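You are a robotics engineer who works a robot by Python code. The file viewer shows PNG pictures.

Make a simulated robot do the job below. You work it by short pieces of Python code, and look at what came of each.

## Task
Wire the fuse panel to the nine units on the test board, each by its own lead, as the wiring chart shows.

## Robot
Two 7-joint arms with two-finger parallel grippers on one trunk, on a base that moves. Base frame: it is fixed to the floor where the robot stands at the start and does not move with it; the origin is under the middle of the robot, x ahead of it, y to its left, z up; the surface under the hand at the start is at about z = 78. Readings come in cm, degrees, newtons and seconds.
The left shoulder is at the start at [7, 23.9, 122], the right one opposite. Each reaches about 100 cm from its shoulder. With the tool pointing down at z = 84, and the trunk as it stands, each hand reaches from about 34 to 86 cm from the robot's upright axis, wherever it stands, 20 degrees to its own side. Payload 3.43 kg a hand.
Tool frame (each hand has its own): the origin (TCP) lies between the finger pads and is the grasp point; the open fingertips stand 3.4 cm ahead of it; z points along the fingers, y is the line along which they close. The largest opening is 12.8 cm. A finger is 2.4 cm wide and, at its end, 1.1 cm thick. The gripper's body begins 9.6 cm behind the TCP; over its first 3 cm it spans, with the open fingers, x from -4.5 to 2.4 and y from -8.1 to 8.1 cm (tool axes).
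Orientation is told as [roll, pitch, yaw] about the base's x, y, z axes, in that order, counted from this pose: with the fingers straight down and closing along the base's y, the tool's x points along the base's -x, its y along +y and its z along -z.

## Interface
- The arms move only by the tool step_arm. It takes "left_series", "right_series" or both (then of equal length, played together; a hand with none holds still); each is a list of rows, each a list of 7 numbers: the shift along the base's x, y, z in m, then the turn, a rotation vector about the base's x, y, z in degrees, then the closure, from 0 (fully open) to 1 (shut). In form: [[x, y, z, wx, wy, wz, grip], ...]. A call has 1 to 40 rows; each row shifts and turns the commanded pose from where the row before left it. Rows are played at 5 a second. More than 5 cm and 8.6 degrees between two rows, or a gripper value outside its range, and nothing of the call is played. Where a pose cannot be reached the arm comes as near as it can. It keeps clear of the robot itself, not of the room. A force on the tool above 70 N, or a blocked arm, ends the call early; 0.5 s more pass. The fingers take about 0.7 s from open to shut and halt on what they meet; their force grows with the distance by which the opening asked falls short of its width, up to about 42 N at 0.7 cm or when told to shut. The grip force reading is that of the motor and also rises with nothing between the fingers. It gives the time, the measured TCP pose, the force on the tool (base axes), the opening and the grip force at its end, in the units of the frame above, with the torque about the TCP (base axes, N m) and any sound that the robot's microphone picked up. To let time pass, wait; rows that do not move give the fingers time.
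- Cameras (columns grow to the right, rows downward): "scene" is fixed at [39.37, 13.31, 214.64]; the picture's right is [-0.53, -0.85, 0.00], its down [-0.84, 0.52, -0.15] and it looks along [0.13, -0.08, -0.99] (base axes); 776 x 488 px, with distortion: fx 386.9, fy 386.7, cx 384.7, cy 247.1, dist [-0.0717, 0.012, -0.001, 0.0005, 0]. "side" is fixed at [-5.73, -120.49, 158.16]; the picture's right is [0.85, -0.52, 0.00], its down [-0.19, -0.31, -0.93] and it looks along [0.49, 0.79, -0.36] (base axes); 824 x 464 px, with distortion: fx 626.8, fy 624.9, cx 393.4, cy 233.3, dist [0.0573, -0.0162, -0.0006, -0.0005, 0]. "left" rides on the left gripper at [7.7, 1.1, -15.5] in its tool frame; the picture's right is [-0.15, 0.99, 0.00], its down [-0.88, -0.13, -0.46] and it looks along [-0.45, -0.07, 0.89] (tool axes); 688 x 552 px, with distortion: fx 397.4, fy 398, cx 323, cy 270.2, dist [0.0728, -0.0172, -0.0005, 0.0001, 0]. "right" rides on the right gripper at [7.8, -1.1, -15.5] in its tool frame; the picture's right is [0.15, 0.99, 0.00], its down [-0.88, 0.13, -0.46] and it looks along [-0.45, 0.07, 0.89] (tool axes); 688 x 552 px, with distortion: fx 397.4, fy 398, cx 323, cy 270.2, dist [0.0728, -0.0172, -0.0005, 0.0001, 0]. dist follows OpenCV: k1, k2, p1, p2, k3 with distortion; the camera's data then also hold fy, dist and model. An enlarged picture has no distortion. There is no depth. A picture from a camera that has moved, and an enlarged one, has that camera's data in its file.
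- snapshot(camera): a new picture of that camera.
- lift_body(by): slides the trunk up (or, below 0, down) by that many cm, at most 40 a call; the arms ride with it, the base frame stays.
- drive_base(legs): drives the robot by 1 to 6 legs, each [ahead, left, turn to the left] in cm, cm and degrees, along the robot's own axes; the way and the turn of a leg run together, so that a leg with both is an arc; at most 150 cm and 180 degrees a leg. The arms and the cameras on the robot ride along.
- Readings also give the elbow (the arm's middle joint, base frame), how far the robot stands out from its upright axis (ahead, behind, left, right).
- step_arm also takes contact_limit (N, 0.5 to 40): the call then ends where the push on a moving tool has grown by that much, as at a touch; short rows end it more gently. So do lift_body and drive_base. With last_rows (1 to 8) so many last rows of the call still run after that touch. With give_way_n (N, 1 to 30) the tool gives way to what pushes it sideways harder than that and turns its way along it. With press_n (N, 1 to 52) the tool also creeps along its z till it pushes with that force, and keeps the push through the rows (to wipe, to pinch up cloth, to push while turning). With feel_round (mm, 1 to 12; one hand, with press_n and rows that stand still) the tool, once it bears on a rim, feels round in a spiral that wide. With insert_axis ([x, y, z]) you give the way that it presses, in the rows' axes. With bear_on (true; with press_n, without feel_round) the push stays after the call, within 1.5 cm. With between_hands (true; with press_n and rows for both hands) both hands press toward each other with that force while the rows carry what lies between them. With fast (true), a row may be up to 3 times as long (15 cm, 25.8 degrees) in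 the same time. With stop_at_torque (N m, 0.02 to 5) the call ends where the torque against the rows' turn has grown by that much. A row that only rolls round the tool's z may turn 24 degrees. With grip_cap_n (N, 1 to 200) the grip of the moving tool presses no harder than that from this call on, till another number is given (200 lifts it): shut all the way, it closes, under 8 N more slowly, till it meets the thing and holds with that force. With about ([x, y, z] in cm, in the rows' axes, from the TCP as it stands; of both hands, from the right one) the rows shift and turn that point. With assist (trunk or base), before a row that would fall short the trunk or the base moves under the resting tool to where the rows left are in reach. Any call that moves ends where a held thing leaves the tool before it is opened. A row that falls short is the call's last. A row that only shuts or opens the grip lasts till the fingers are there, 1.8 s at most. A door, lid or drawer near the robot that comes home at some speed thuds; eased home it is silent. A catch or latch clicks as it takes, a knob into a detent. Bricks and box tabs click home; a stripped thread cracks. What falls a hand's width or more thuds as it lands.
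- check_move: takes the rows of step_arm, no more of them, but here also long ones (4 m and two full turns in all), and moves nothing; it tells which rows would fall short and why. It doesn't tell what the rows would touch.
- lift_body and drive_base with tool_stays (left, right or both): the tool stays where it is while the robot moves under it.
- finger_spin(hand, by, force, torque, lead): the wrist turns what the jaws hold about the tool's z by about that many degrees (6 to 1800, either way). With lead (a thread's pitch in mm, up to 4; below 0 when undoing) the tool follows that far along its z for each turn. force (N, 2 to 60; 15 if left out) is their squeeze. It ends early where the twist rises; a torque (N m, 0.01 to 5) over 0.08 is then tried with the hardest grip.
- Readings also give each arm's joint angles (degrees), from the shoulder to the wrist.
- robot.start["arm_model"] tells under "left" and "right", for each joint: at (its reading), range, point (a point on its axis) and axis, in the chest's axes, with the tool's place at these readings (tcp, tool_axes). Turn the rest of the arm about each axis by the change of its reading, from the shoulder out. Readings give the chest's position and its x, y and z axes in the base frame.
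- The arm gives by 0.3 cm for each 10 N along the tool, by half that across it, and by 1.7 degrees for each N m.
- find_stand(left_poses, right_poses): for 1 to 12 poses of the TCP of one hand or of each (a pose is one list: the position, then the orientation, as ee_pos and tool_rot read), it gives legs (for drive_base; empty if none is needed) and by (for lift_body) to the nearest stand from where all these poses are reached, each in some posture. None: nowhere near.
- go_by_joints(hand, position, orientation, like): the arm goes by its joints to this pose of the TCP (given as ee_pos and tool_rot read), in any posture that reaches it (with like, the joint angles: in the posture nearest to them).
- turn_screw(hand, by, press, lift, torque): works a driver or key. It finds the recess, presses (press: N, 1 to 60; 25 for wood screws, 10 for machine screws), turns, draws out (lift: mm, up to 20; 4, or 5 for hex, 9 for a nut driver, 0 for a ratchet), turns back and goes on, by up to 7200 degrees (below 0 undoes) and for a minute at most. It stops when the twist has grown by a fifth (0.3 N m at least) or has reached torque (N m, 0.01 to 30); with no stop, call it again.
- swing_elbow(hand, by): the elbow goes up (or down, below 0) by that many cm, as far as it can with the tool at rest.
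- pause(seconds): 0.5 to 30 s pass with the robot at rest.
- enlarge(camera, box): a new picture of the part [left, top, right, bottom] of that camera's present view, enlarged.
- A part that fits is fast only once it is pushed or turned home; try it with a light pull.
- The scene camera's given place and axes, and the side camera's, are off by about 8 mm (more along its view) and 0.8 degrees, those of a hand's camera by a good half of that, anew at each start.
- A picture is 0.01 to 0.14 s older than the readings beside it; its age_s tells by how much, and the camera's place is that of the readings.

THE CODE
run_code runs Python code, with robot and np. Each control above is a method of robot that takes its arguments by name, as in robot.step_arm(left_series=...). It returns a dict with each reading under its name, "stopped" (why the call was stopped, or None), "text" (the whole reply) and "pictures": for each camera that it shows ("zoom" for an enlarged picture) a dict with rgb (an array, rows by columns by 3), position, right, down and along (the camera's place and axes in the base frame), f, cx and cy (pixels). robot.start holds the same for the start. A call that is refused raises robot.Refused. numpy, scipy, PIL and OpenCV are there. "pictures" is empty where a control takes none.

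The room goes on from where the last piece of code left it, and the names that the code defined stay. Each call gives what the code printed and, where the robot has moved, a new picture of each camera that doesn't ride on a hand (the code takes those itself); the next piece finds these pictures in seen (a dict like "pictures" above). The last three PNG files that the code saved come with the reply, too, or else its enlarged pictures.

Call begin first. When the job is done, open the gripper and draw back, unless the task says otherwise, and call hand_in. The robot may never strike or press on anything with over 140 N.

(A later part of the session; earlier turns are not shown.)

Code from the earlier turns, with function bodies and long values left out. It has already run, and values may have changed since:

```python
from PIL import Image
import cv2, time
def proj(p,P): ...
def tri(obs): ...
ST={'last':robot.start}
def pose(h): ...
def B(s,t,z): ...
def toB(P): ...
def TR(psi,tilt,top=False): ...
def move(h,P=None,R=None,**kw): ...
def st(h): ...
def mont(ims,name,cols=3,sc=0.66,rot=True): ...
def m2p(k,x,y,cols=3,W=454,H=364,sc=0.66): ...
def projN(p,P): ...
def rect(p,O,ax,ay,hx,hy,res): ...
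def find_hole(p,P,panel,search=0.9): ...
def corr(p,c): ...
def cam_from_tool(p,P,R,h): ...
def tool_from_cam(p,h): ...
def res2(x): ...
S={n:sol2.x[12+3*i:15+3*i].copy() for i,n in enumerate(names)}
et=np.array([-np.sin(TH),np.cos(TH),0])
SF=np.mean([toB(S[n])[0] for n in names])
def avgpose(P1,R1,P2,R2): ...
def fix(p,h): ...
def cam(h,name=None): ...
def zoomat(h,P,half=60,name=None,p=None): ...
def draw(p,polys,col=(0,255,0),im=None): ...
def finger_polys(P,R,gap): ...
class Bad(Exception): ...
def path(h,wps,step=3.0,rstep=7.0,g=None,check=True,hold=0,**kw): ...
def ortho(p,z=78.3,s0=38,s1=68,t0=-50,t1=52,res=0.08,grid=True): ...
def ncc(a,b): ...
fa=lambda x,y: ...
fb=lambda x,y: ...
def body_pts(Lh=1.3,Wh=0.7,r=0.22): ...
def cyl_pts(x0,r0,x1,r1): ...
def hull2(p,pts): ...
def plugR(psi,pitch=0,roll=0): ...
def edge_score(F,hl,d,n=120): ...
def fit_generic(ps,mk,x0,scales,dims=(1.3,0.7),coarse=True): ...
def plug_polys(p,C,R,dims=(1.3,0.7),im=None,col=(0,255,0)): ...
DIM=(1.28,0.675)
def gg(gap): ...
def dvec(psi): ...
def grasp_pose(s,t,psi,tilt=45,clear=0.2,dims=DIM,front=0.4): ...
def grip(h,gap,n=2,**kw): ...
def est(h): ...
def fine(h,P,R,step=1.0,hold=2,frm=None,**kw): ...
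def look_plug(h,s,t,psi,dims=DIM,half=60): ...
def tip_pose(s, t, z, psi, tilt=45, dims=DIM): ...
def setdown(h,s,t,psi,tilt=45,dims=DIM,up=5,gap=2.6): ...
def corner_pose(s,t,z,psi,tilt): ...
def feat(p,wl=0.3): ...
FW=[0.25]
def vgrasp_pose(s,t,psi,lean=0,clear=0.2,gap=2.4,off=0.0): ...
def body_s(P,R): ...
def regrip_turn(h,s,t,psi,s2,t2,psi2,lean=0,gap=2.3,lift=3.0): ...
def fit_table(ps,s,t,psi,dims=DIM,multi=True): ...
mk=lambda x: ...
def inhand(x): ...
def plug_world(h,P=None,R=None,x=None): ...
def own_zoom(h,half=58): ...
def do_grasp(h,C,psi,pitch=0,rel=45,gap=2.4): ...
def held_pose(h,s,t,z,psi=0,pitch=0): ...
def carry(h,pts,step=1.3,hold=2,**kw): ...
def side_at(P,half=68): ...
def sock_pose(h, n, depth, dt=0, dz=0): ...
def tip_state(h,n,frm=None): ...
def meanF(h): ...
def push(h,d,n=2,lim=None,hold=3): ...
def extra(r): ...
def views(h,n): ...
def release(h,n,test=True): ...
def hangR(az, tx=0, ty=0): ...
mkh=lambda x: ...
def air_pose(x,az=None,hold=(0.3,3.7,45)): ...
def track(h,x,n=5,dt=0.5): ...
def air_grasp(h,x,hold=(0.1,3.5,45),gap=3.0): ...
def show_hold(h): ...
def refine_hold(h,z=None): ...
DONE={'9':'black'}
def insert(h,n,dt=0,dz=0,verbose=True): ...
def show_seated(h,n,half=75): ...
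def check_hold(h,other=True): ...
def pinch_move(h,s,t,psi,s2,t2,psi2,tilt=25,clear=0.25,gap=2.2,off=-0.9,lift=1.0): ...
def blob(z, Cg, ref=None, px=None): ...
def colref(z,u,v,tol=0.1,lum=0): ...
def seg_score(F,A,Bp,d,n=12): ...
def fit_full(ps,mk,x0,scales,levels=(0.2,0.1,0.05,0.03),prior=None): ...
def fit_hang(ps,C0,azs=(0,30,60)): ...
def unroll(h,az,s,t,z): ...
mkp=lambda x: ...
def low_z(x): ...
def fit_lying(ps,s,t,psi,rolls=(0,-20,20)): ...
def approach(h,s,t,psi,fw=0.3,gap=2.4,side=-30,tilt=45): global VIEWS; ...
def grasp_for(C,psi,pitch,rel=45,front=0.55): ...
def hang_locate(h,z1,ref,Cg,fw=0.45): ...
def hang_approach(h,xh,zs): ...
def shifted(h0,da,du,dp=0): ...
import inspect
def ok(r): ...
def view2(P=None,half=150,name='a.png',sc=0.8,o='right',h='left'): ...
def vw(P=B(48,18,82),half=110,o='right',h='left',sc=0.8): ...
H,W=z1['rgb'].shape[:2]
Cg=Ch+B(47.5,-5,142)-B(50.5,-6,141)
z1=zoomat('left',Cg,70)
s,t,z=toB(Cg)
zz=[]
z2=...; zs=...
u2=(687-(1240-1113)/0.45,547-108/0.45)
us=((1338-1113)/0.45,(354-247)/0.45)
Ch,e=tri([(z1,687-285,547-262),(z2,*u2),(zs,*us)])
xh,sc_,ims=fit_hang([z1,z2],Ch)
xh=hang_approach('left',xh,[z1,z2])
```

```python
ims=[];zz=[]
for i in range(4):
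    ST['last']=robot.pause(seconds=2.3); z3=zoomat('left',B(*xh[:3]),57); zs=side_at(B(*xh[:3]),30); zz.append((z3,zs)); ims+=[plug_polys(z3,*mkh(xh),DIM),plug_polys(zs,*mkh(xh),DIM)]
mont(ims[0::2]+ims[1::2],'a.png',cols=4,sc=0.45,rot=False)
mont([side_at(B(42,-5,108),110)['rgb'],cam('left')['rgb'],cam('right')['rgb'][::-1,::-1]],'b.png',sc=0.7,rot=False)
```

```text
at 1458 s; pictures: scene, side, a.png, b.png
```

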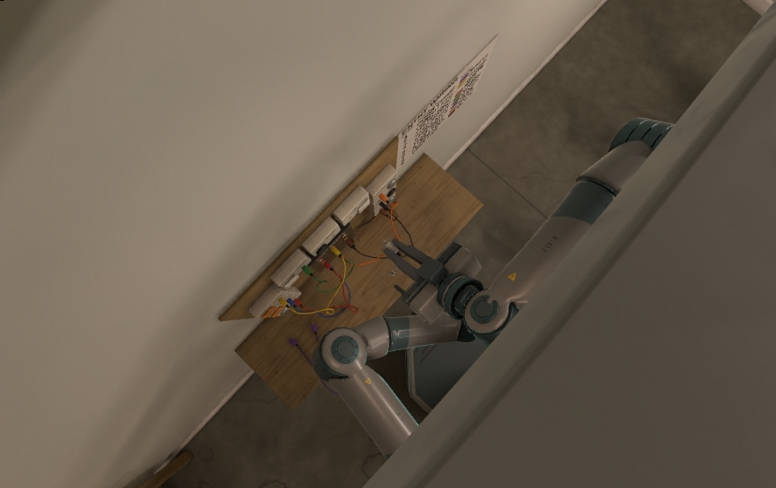

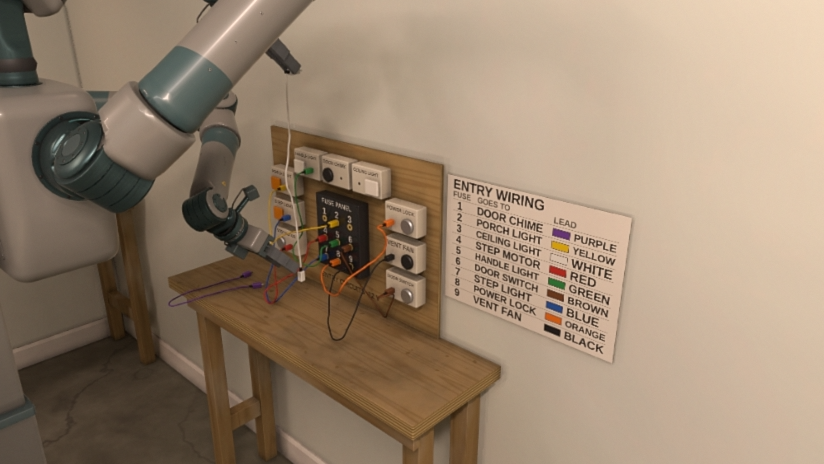

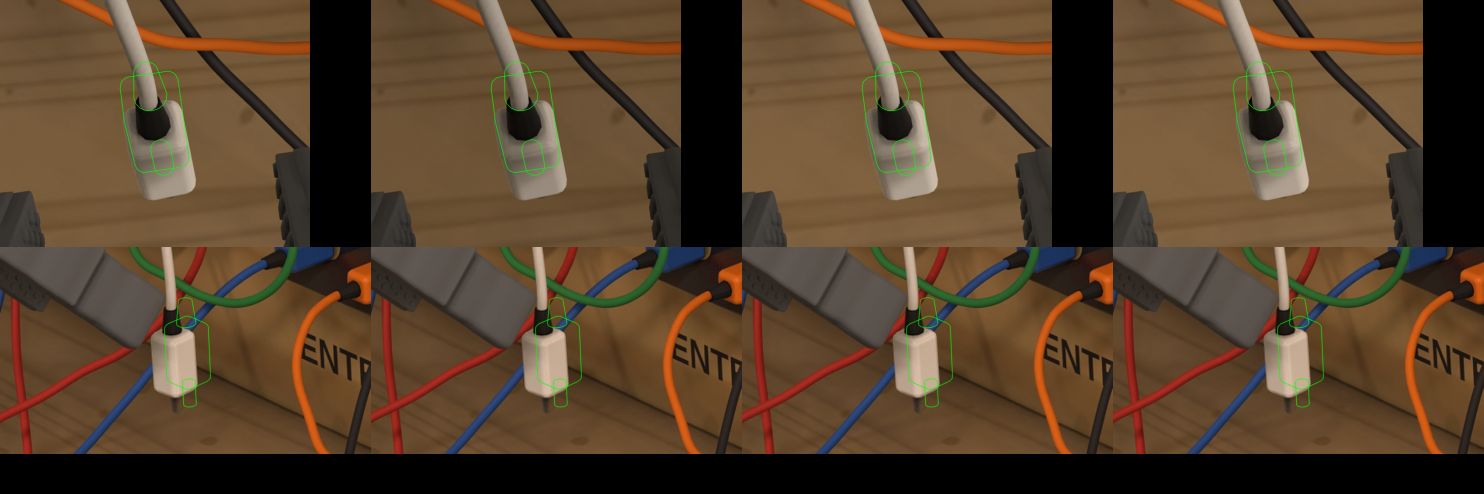

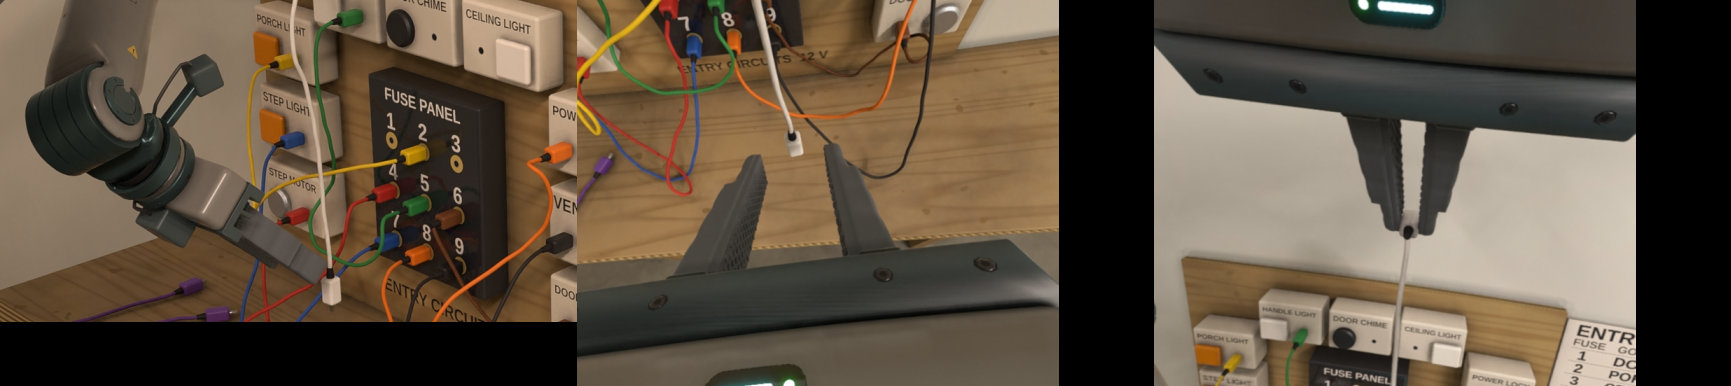

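```python
st('right')
Ch,e=tri([(z3,(1277-1113)/0.45,150/0.45),(zs,(1287-1113)/0.45,(363-247)/0.45)]); print(toB(Ch),e)
xh,sc_,ims=fit_hang([z3,zs],Ch,(-6,4,14)); print(xh,sc_); mont(ims,'a.png',sc=0.6,rot=False)
```

```text
right B [ 45.04  -5.39 144.81] rpy [0.8, -45.0, 13.6] F [ 0.15  0.58 -0.7 ] gap 1.29 41.7 q [137.3, 25.5, -95.2, 120.6, 89.4, -85.6, 96.1] elb [ 26.31 -39.05 163.4 ]
[45.65 -5.32 94.49] [0.05812055822704421, 0.058120558227051144]
[45.64 -5.26 94.54  5.17 -0.46  0.22] 0.7692276396369923
at 1458 s; pictures: a.png
```

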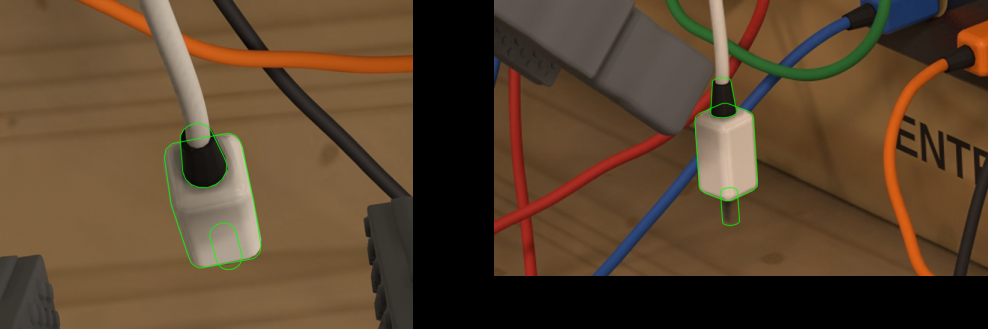

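```python
hold0=(0.05,3.6,45)
P,R=air_pose(xh,hold=hold0)
fine('left',P-2.5*R[:,2],R,step=0.8,hold=4); ST['last']=robot.pause(seconds=2)
z3=zoomat('left',B(*xh[:3]),57); zs=side_at(B(*xh[:3]),30)
mont([plug_polys(z3,*mkh(xh),DIM),plug_polys(zs,*mkh(xh),DIM)],'a.png',sc=0.6,rot=False)
```

```text
at 1462 s; pictures: scene, side, a.png
```

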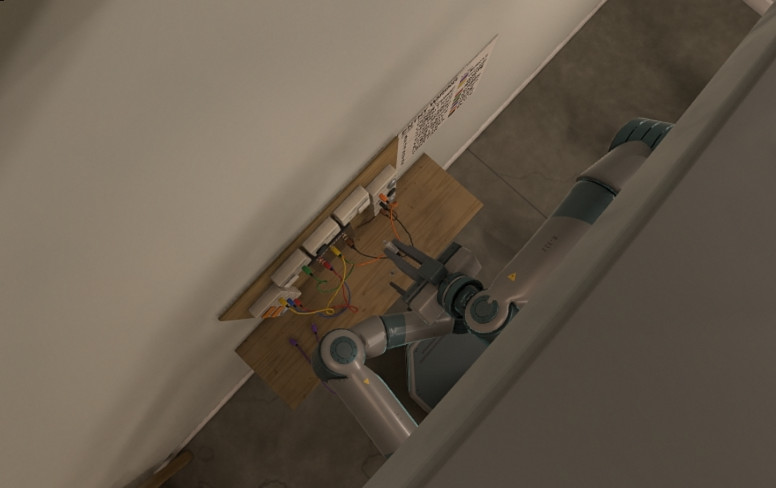

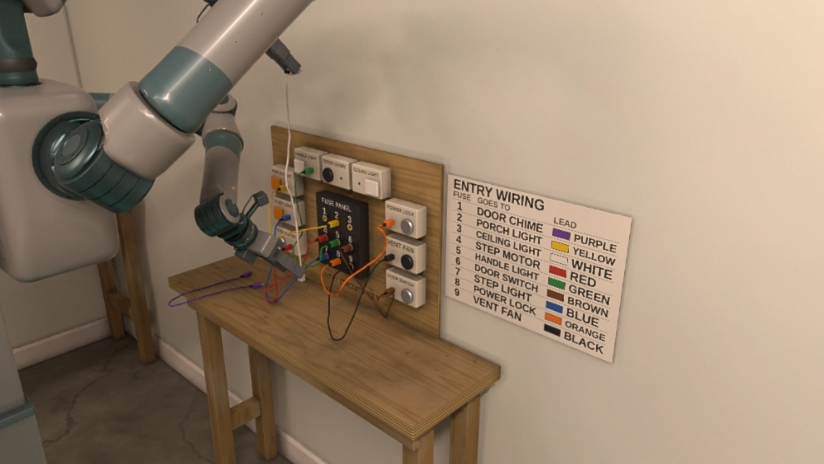

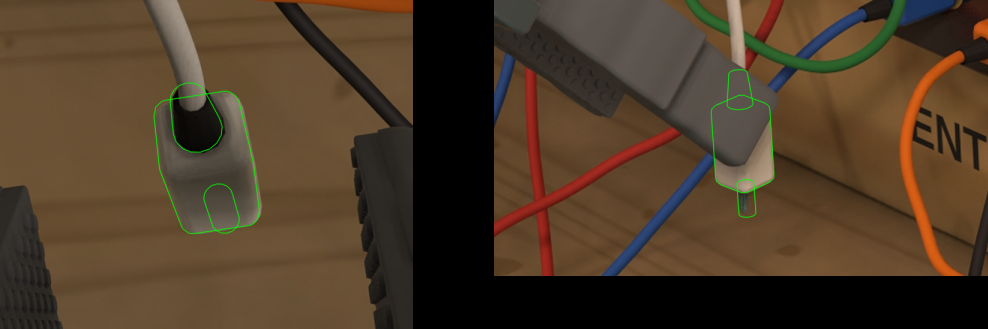

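```python
air_grasp('left',xh,hold=hold0); az=xh[3]
ok(carry('right',[(50,-9,136,0),(50,-17,126,0),(48,-24,116,0)],step=1.2,contact_limit=6))
ok(move('left',B(43,2,105),TR(az-180,-45),step=1.0,hold=2,contact_limit=6))
ok(carry('right',[(47,-22,106,0)],step=1.2,contact_limit=6))
view2(B(45,-8,105),half=130)
```

```text
gap 1.25 hold [-0.04  3.58 44.8 ] [-0.04  0.03  3.58]
Traceback (most recent call last):
  File "code149", line 2, in <module>
    ok(carry('right',[(50,-9,136,0),(50,-17,126,0),(48,-24,116,0)],step=1.2,contact_limit=6))
       ~~~~~^^^^^^^^^^^^^^^^^^^^^^^^^^^^^^^^^^^^^^^^^^^^^^^^^^^^^^^^^^^^^^^^^^^^^^^^^^^^^^^^
  File "code50", line 4, in carry
    return path(h,[held_pose(h,*p) for p in pts],step=step,rstep=5,hold=hold,**kw)
  File "code23", line 11, in path
    if 'every row is in reach' not in c['text']: raise Bad(c['text'])
                                                 ^^^^^^^^^^^^^^^^^^^^
Bad: right hand would fall short: row 28 (row 28: joint 4 at its end (1 is at the shoulder); short by 1.2 cm and 0.0 degrees; the last pose is in reach with the trunk moved by -10.0 cm; with assist the robot looks for a place from which the rows are in reach)
at 1467 s; pictures: scene, side
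```

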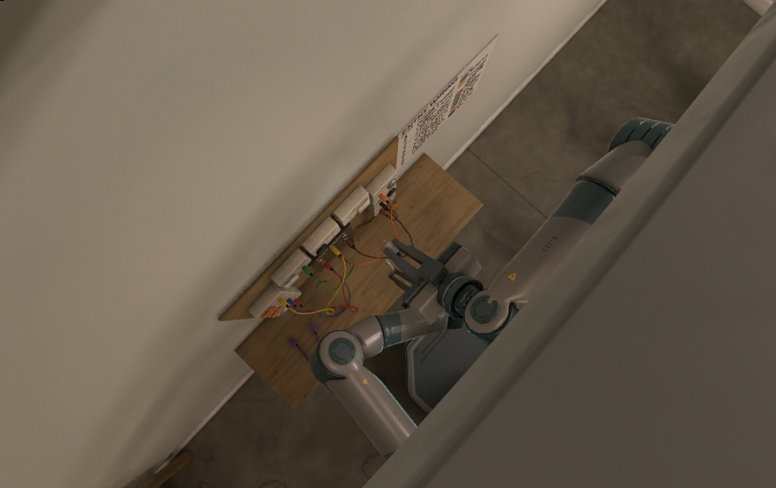

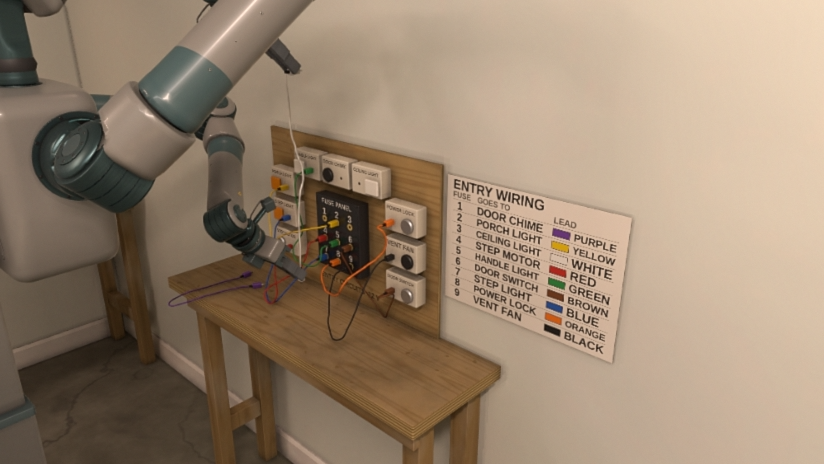

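```python
ok(carry('right',[(51,-9,136,0),(53,-16,127,10),(53,-23,116,20)],step=1.2,contact_limit=6))
ok(move('left',B(44,2,104),TR(az-180,-45),step=1.0,hold=2,contact_limit=6))
ok(carry('right',[(51,-24,107,20)],step=1.2,contact_limit=6))
view2(B(45,-8,105),half=130)
```

```text
at 1491 s; pictures: scene, side, a.png
```

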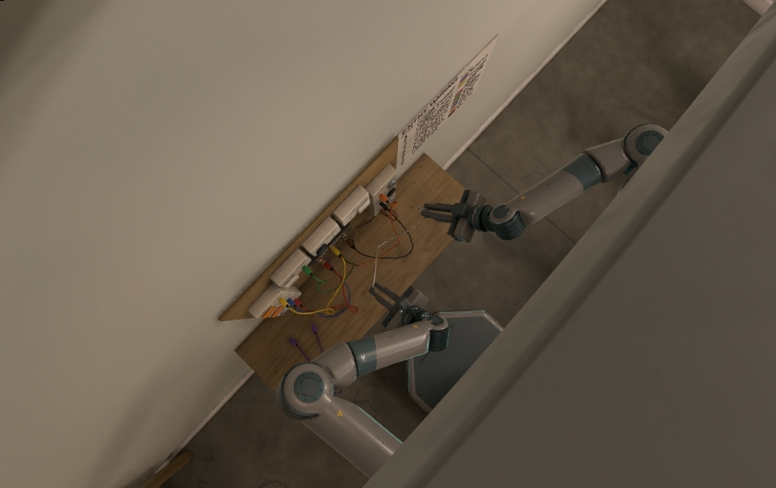

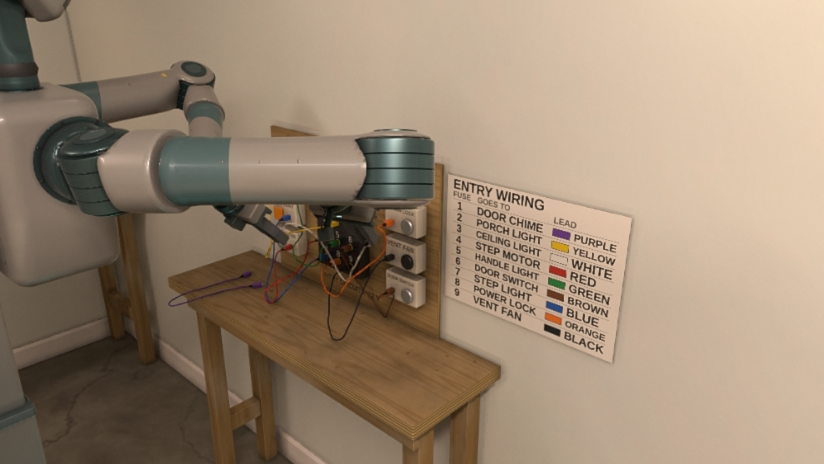

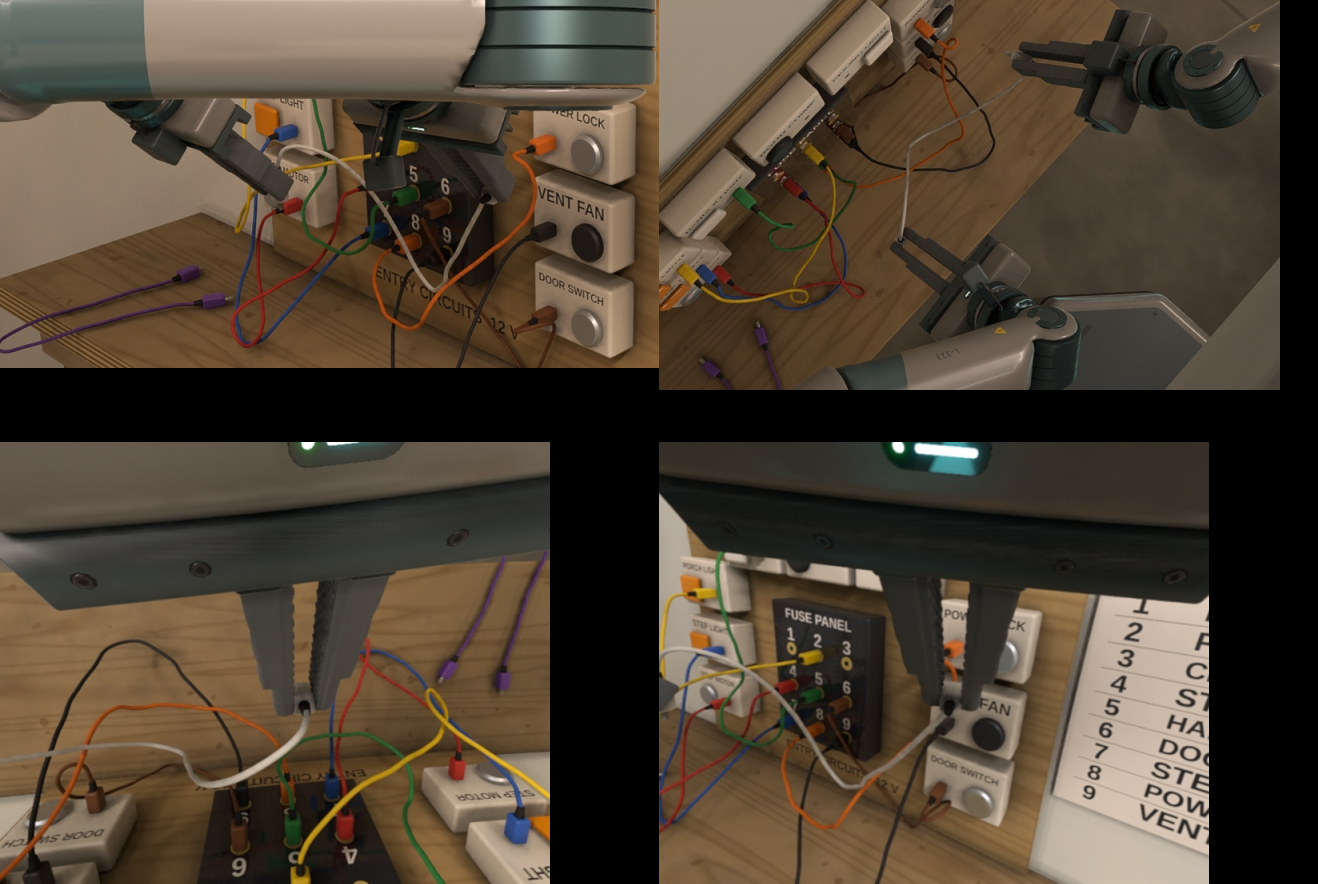

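```python
ok(move('left',B(44,0,118),TR(az-180,-45),step=1.2,hold=1,contact_limit=6))
ok(carry('right',[(46,-17,102,20)],step=1.2,contact_limit=6))
ok(move('left',B(44,-1,128),TR(az-180,-22),step=1.0,hold=2,contact_limit=6))
view2(B(45,-8,115),half=130); st('left')
```

```text
left B [ 43.93  -1.14 128.11] rpy [-0.2, 21.8, -160.7] F [ 0.61 -0.05 -1.1 ] gap 1.25 41.5 q [115.7, 14.5, -91.1, 113.4, 93.5, -90.1, -77.1] elb [ 35.88  31.87 151.7 ]
at 1506 s; pictures: scene, side, a.png
```

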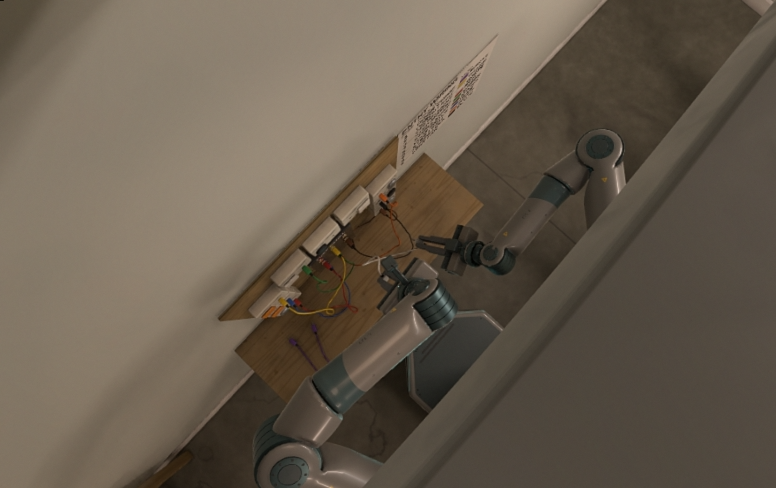

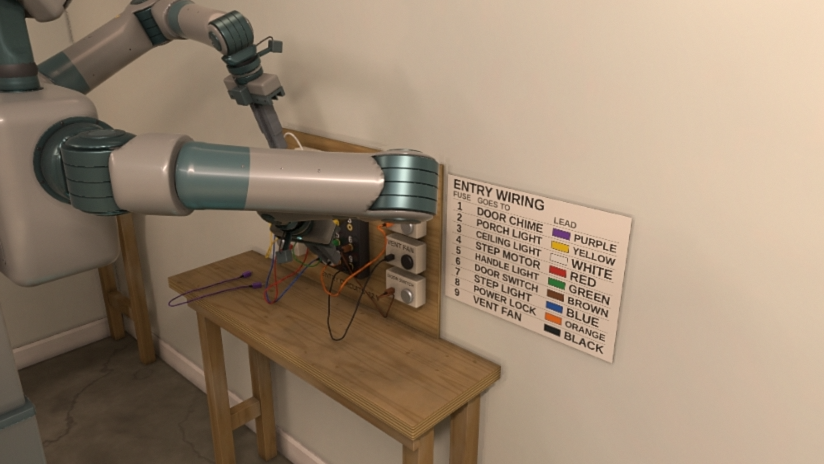

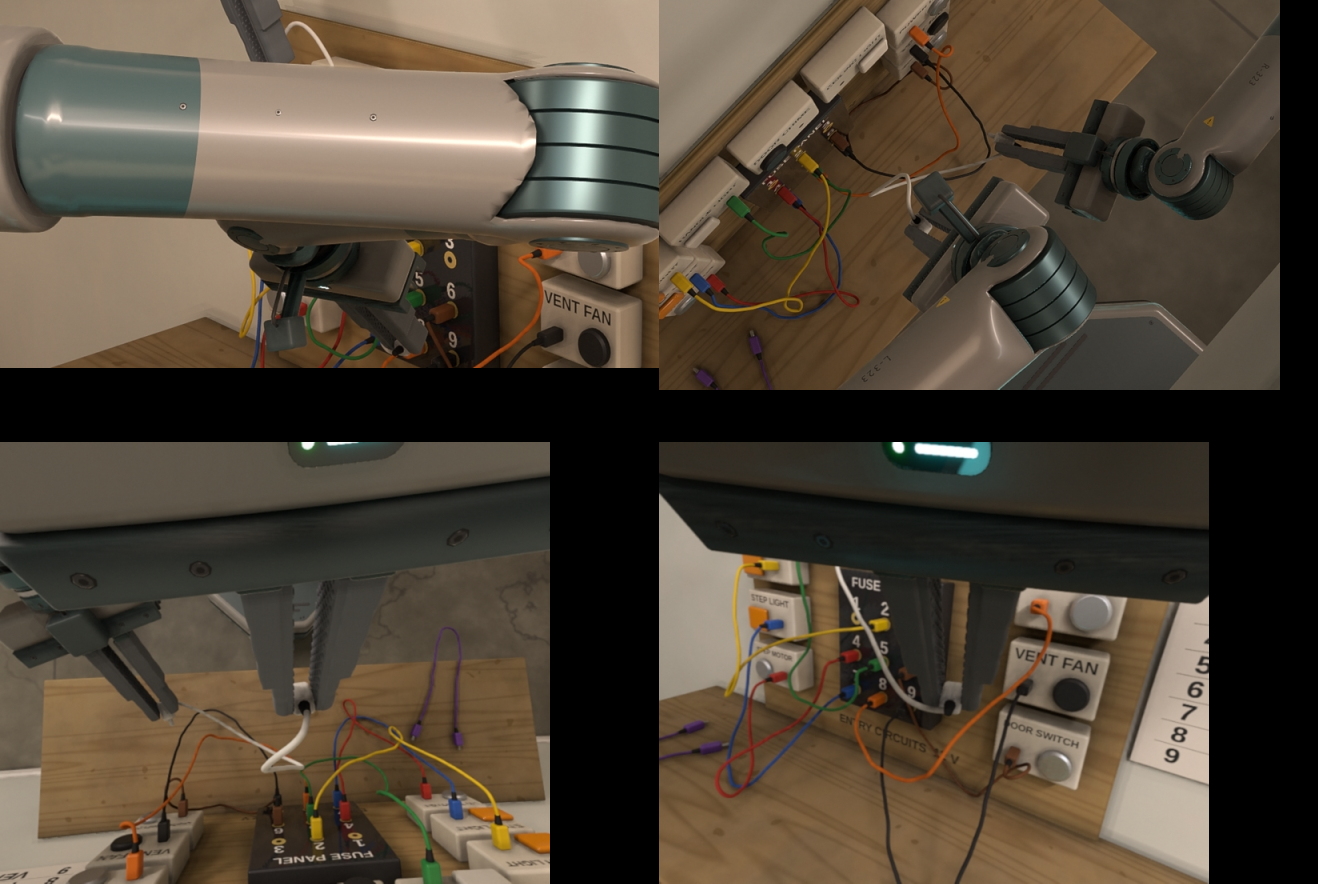

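```python
ok(path('left',[(B(45,-2,129),TR(az-160,-5)),(B(46,-3,130),TR(-120,0)),(B(46,-3,130),TR(-80,0))],step=1.0,rstep=5,hold=2,contact_limit=6))
st('left'); view2(B(45,-8,120),half=130)
```

```text
left B [ 46.2   -2.97 129.89] rpy [-0.1, 0.1, -65.5] F [ 0.34 -0.29 -0.8 ] gap 1.25 42.3 q [118.8, 11.0, -97.9, 91.5, 118.1, -87.5, -2.7] elb [ 35.36  29.42 153.57]
at 1512 s; pictures: scene, side, a.png
```

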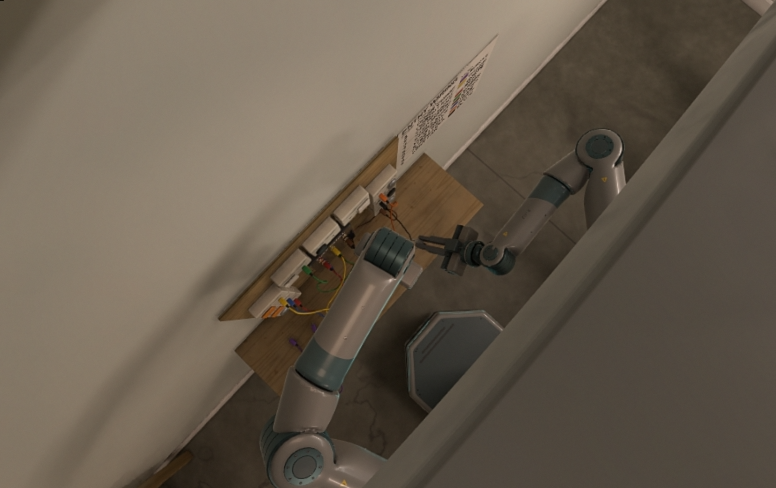

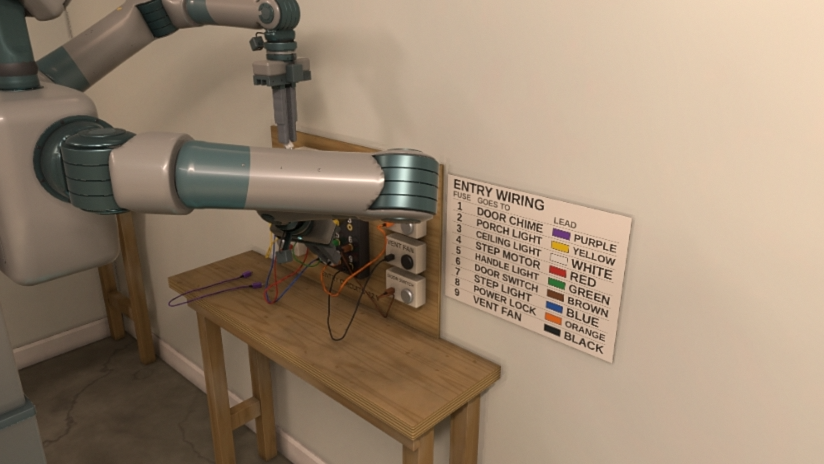

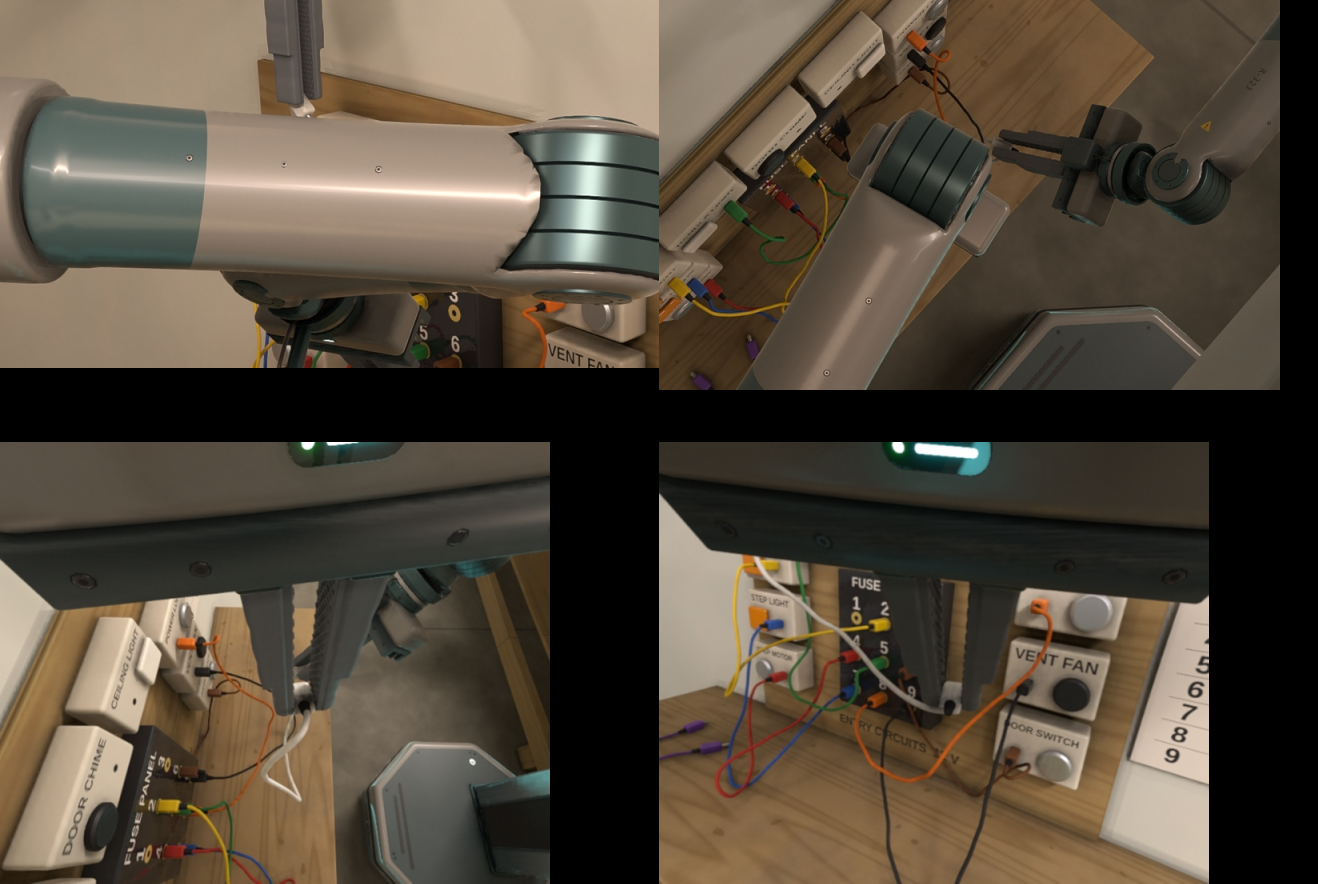

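```python
ok(path('left',[(B(46,-3,129),TR(-40,5)),(B(47,-2,127),TR(0,12)),(B(49,-1,120),TR(0,35))],step=1.0,rstep=5,hold=1,contact_limit=6))
ok(carry('right',[(50,-28,109,35)],step=1.2,contact_limit=6))
ok(carry('left',[(53,-3,109,0),(56,-3.06,102.5,0)],step=1.2,contact_limit=6))
check_hold('left'); st('left')
Image.fromarray(np.asarray(cam('left')['rgb'])[::-1,::-1]).save('b.png')
```

```text
hold [-0.04  3.58 44.8 ] -> [-0.01  3.61 44.17] edges -4.0 1.04 -6.5 0.71
left B [ 53.3   -3.16 105.07] rpy [0.2, -44.7, 14.1] F [ 0.36 -0.61  0.1 ] gap 1.25 41.6 q [106.4, 1.3, -128.1, 113.0, 46.0, -70.7, 128.7] elb [ 39.72  22.72 143.96]
at 1533 s; pictures: scene, side, a.png, b.png
```

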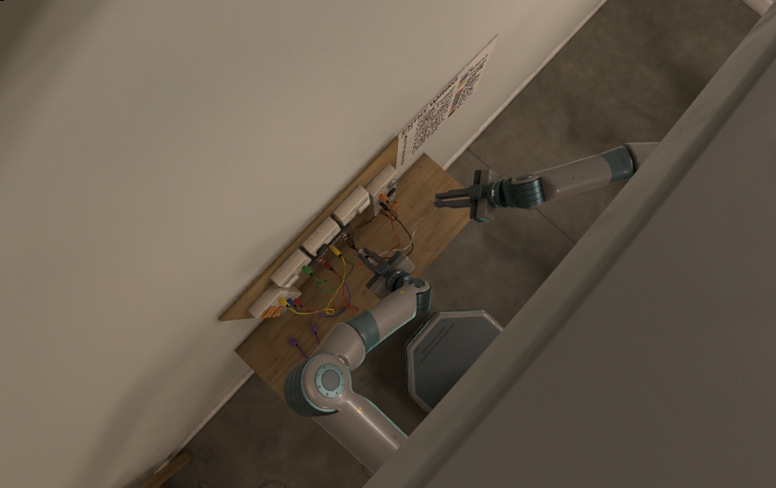

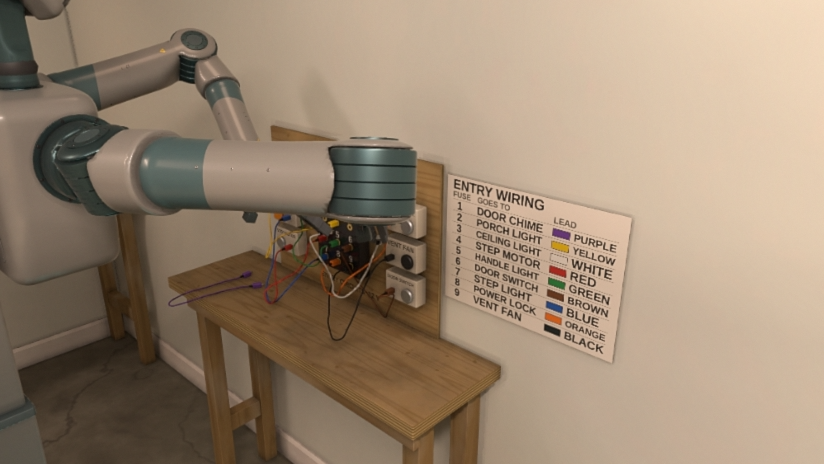

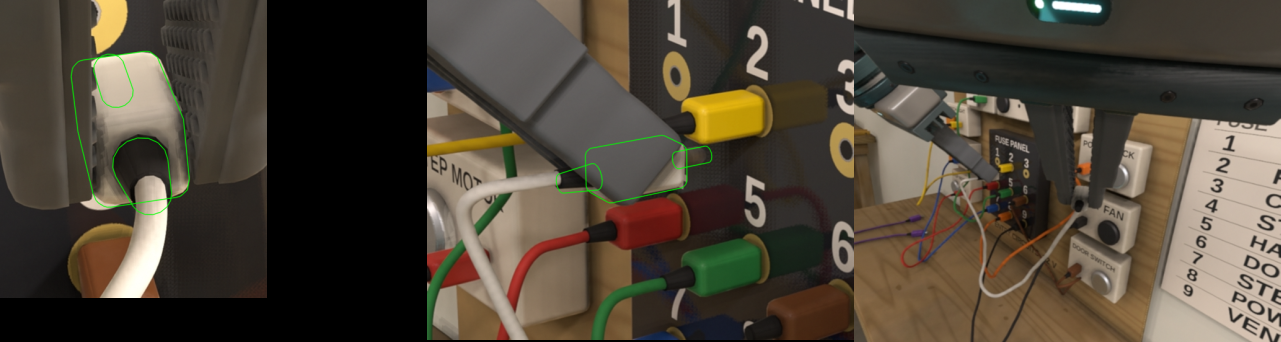

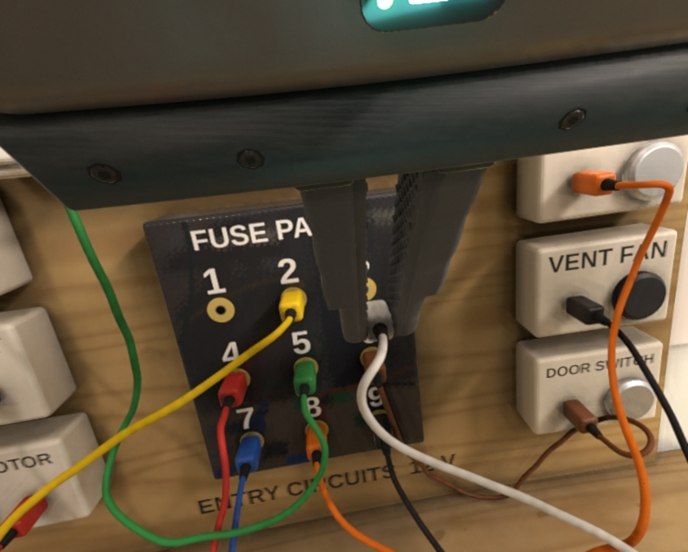

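```python
_ex=extra
def extra(r): return [e for e in _ex(r) if 'stops so far' not in e]
insert('left','3',verbose=False); release('left','3'); DONE['3']='white'
mont([cam('left')['rgb'],cam('right')['rgb']],'a.png',sc=0.9)
```

```text
snap; last [0.98 0.06 0.1 ] [-17.    1.6   2. ] peak lateral 2.0
pull test [ 2.35 -0.25 -0.07] depth [0.96 0.05 0.12]
at 1555 s; pictures: scene, side, a.png
```

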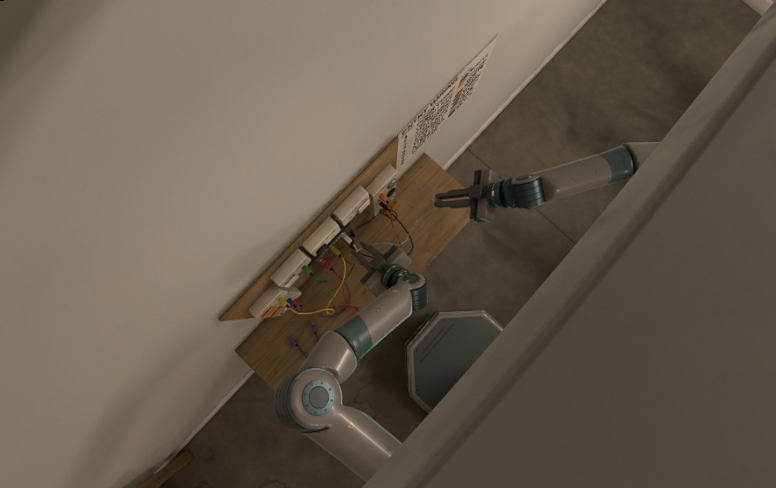

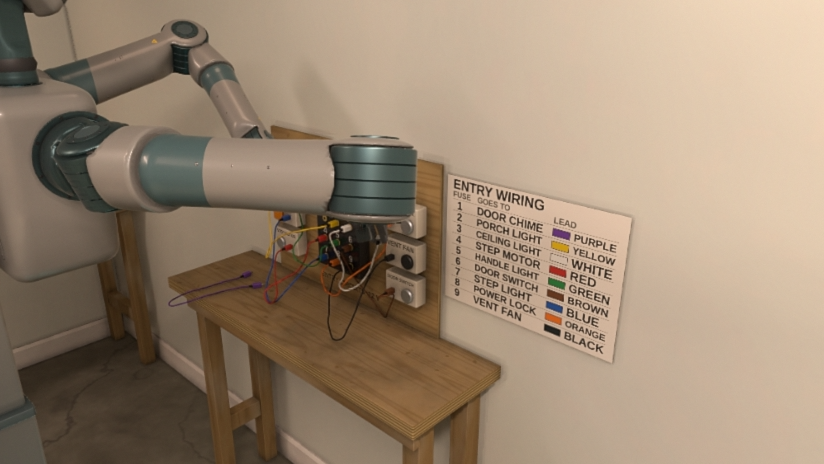

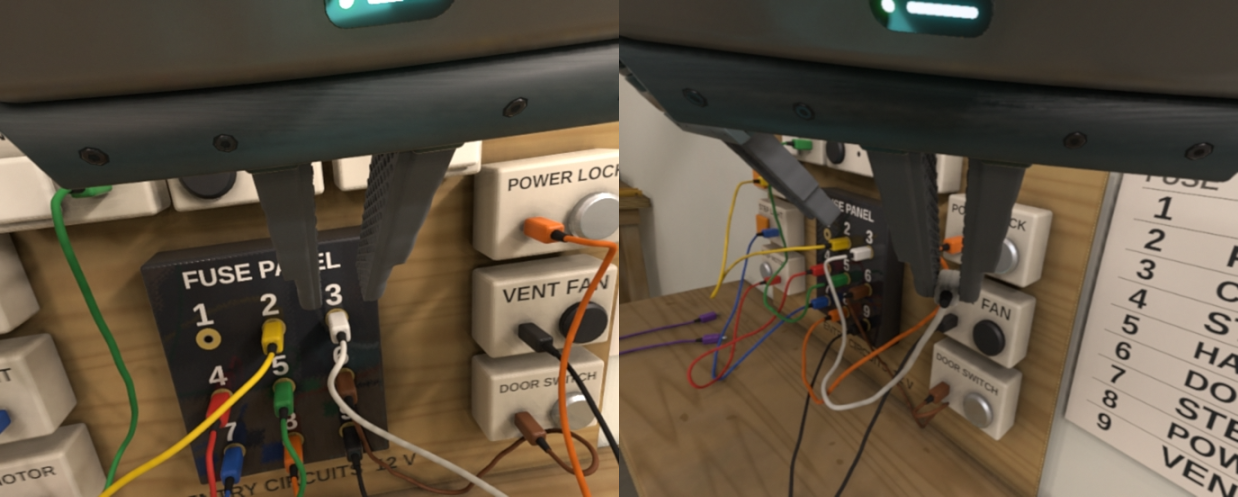

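```python
ok(path('left',[(B(49,0,115),TR(-10,42)),(B(50,14,122),TR(-55,48))],step=2,g=gg(2.3),hold=1)); grip('left',8)
ok(carry('right',[(50,-20,116,20),(53,-10,116,0),(56.5,-7.16,114.1,0)],step=1.2,contact_limit=6))
check_hold('right'); st('right')
Image.fromarray(np.asarray(cam('right')['rgb'])[::-1,::-1]).save('b.png')
```

```text
hold [ 0.17  3.69 44.93] -> [ 0.19  3.69 43.66] edges 1.0 0.26 -3.5 0.55
right B [ 53.96  -7.21 116.78] rpy [-0.1, -45.0, 14.9] F [ 0.29 -0.49  0.1 ] gap 1.29 42.5 q [104.4, 26.7, -107.9, 125.3, 49.0, -82.8, 106.1] elb [ 37.03 -39.84 143.17]
at 1572 s; pictures: scene, side, a.png, b.png
```

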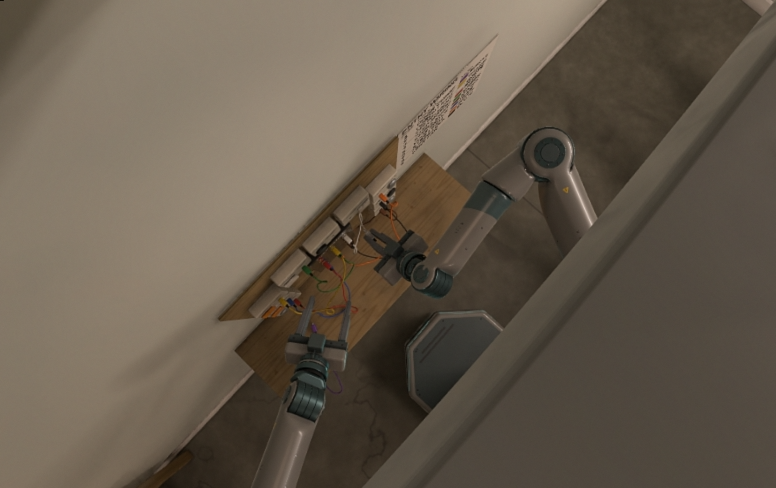

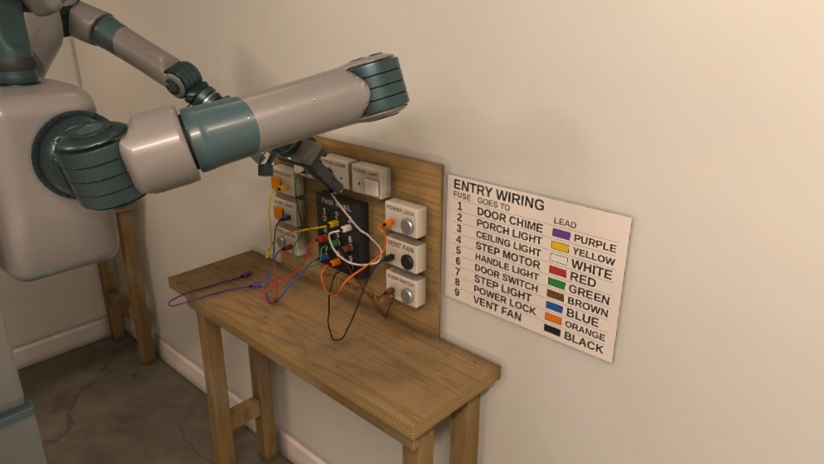

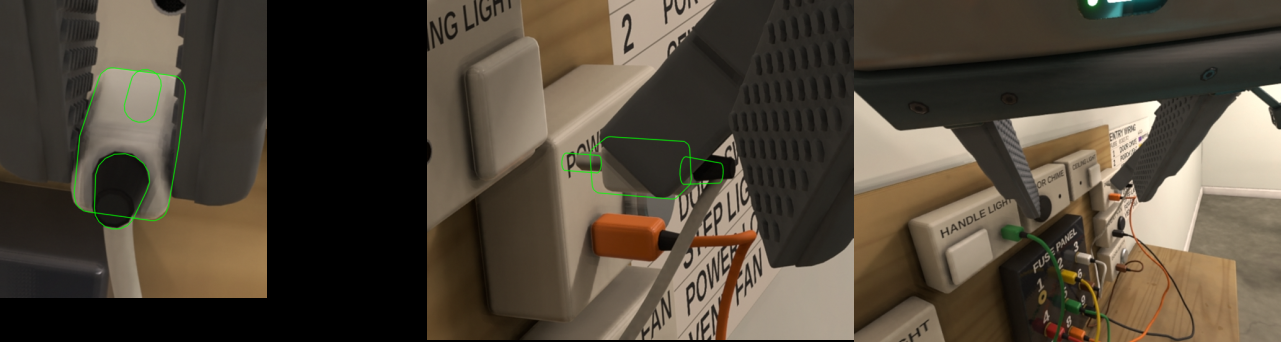

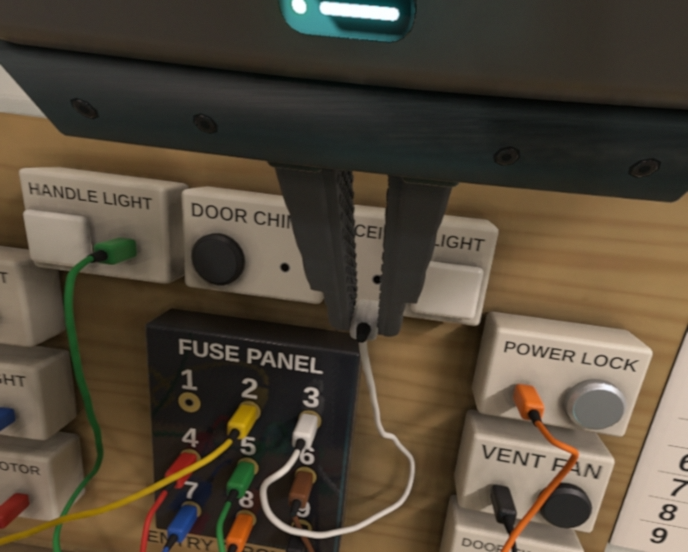

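```python
zs=side_at(plug_world('right')[0],35)
zl=zoomat('left',S['CL']-3*et,45)
pts=[B(SF-d,-7.16-k,114.1+dz) for d in (0,0.9) for k in (2.0,2.5,3.0) for dz in (0,)]
im=np.asarray(zl['rgb']).copy()
for p in pts+[S['CL']]:
    u,v=proj(zl,p); cv2.circle(im,(int(u),int(v)),2,(0,255,0),-1)
im2=plug_polys(zs,*plug_world('right'),DIM).copy()
for p in pts+[S['CL']]:
    u,v=proj(zs,p); cv2.circle(im2,(int(u),int(v)),2,(0,255,0),-1)
mont([im2,im[::-1,::-1]],'a.png',sc=1.0,rot=False)
```

```text
at 1572 s; pictures: a.png
```

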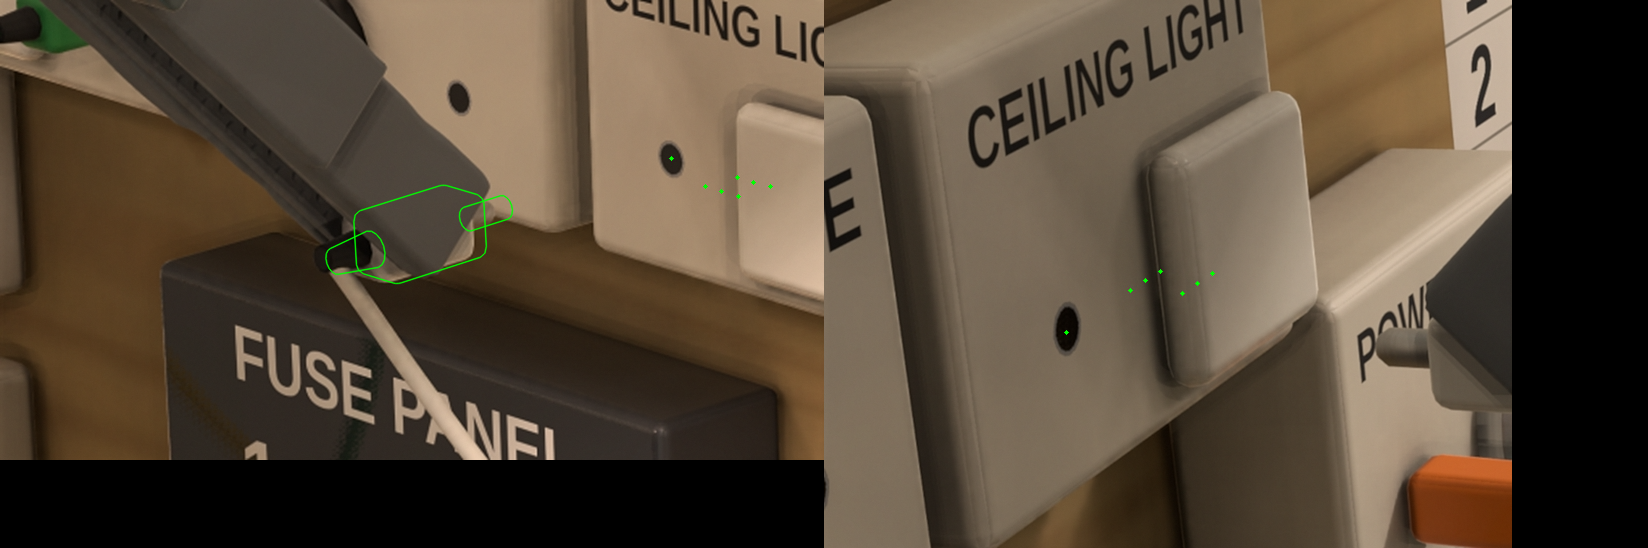

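```python
C,Rp=plug_world('right'); tip=C+Rp[:,0]*(DIM[0]+0.95)
zl=zoomat('left',C,30); zs=side_at(C,20); zo=own_zoom('right')
def mark(z,Ps,rot=False):
    im=np.asarray(z['rgb']).copy()
    for p in Ps:
        u,v=proj(z,p); cv2.drawMarker(im,(int(round(u)),int(round(v))),(0,255,0),cv2.MARKER_CROSS,8,1)
    return im[::-1,::-1] if rot else im
Pr,Rr=est('right')
corn=[Pr+Rr@np.array([x,y,3.4]) for x in(-1.2,1.2) for y in (-0.675,0.675)]
mont([mark(zl,[tip]+corn,True),mark(zs,[tip]+corn)],'a.png',sc=1.0,rot=False); print(zl['rgb'].shape,zs['rgb'].shape, toB(Pr),toB(pose('right')[0]),toB(tip)); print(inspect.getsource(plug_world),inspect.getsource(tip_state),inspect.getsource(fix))
```

```text
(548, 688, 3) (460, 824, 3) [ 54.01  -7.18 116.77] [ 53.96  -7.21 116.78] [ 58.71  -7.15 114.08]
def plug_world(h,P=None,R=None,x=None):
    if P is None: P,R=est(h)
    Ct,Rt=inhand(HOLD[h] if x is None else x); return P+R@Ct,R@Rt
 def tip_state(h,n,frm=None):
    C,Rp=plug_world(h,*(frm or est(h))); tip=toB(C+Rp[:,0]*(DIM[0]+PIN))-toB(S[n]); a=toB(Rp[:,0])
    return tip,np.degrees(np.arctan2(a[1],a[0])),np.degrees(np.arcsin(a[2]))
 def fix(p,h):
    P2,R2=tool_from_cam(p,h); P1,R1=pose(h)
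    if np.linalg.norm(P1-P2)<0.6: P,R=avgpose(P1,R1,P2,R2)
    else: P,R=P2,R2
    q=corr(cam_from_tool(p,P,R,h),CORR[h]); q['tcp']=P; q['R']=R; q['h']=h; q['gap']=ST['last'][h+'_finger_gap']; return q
at 1572 s; pictures: a.png
```

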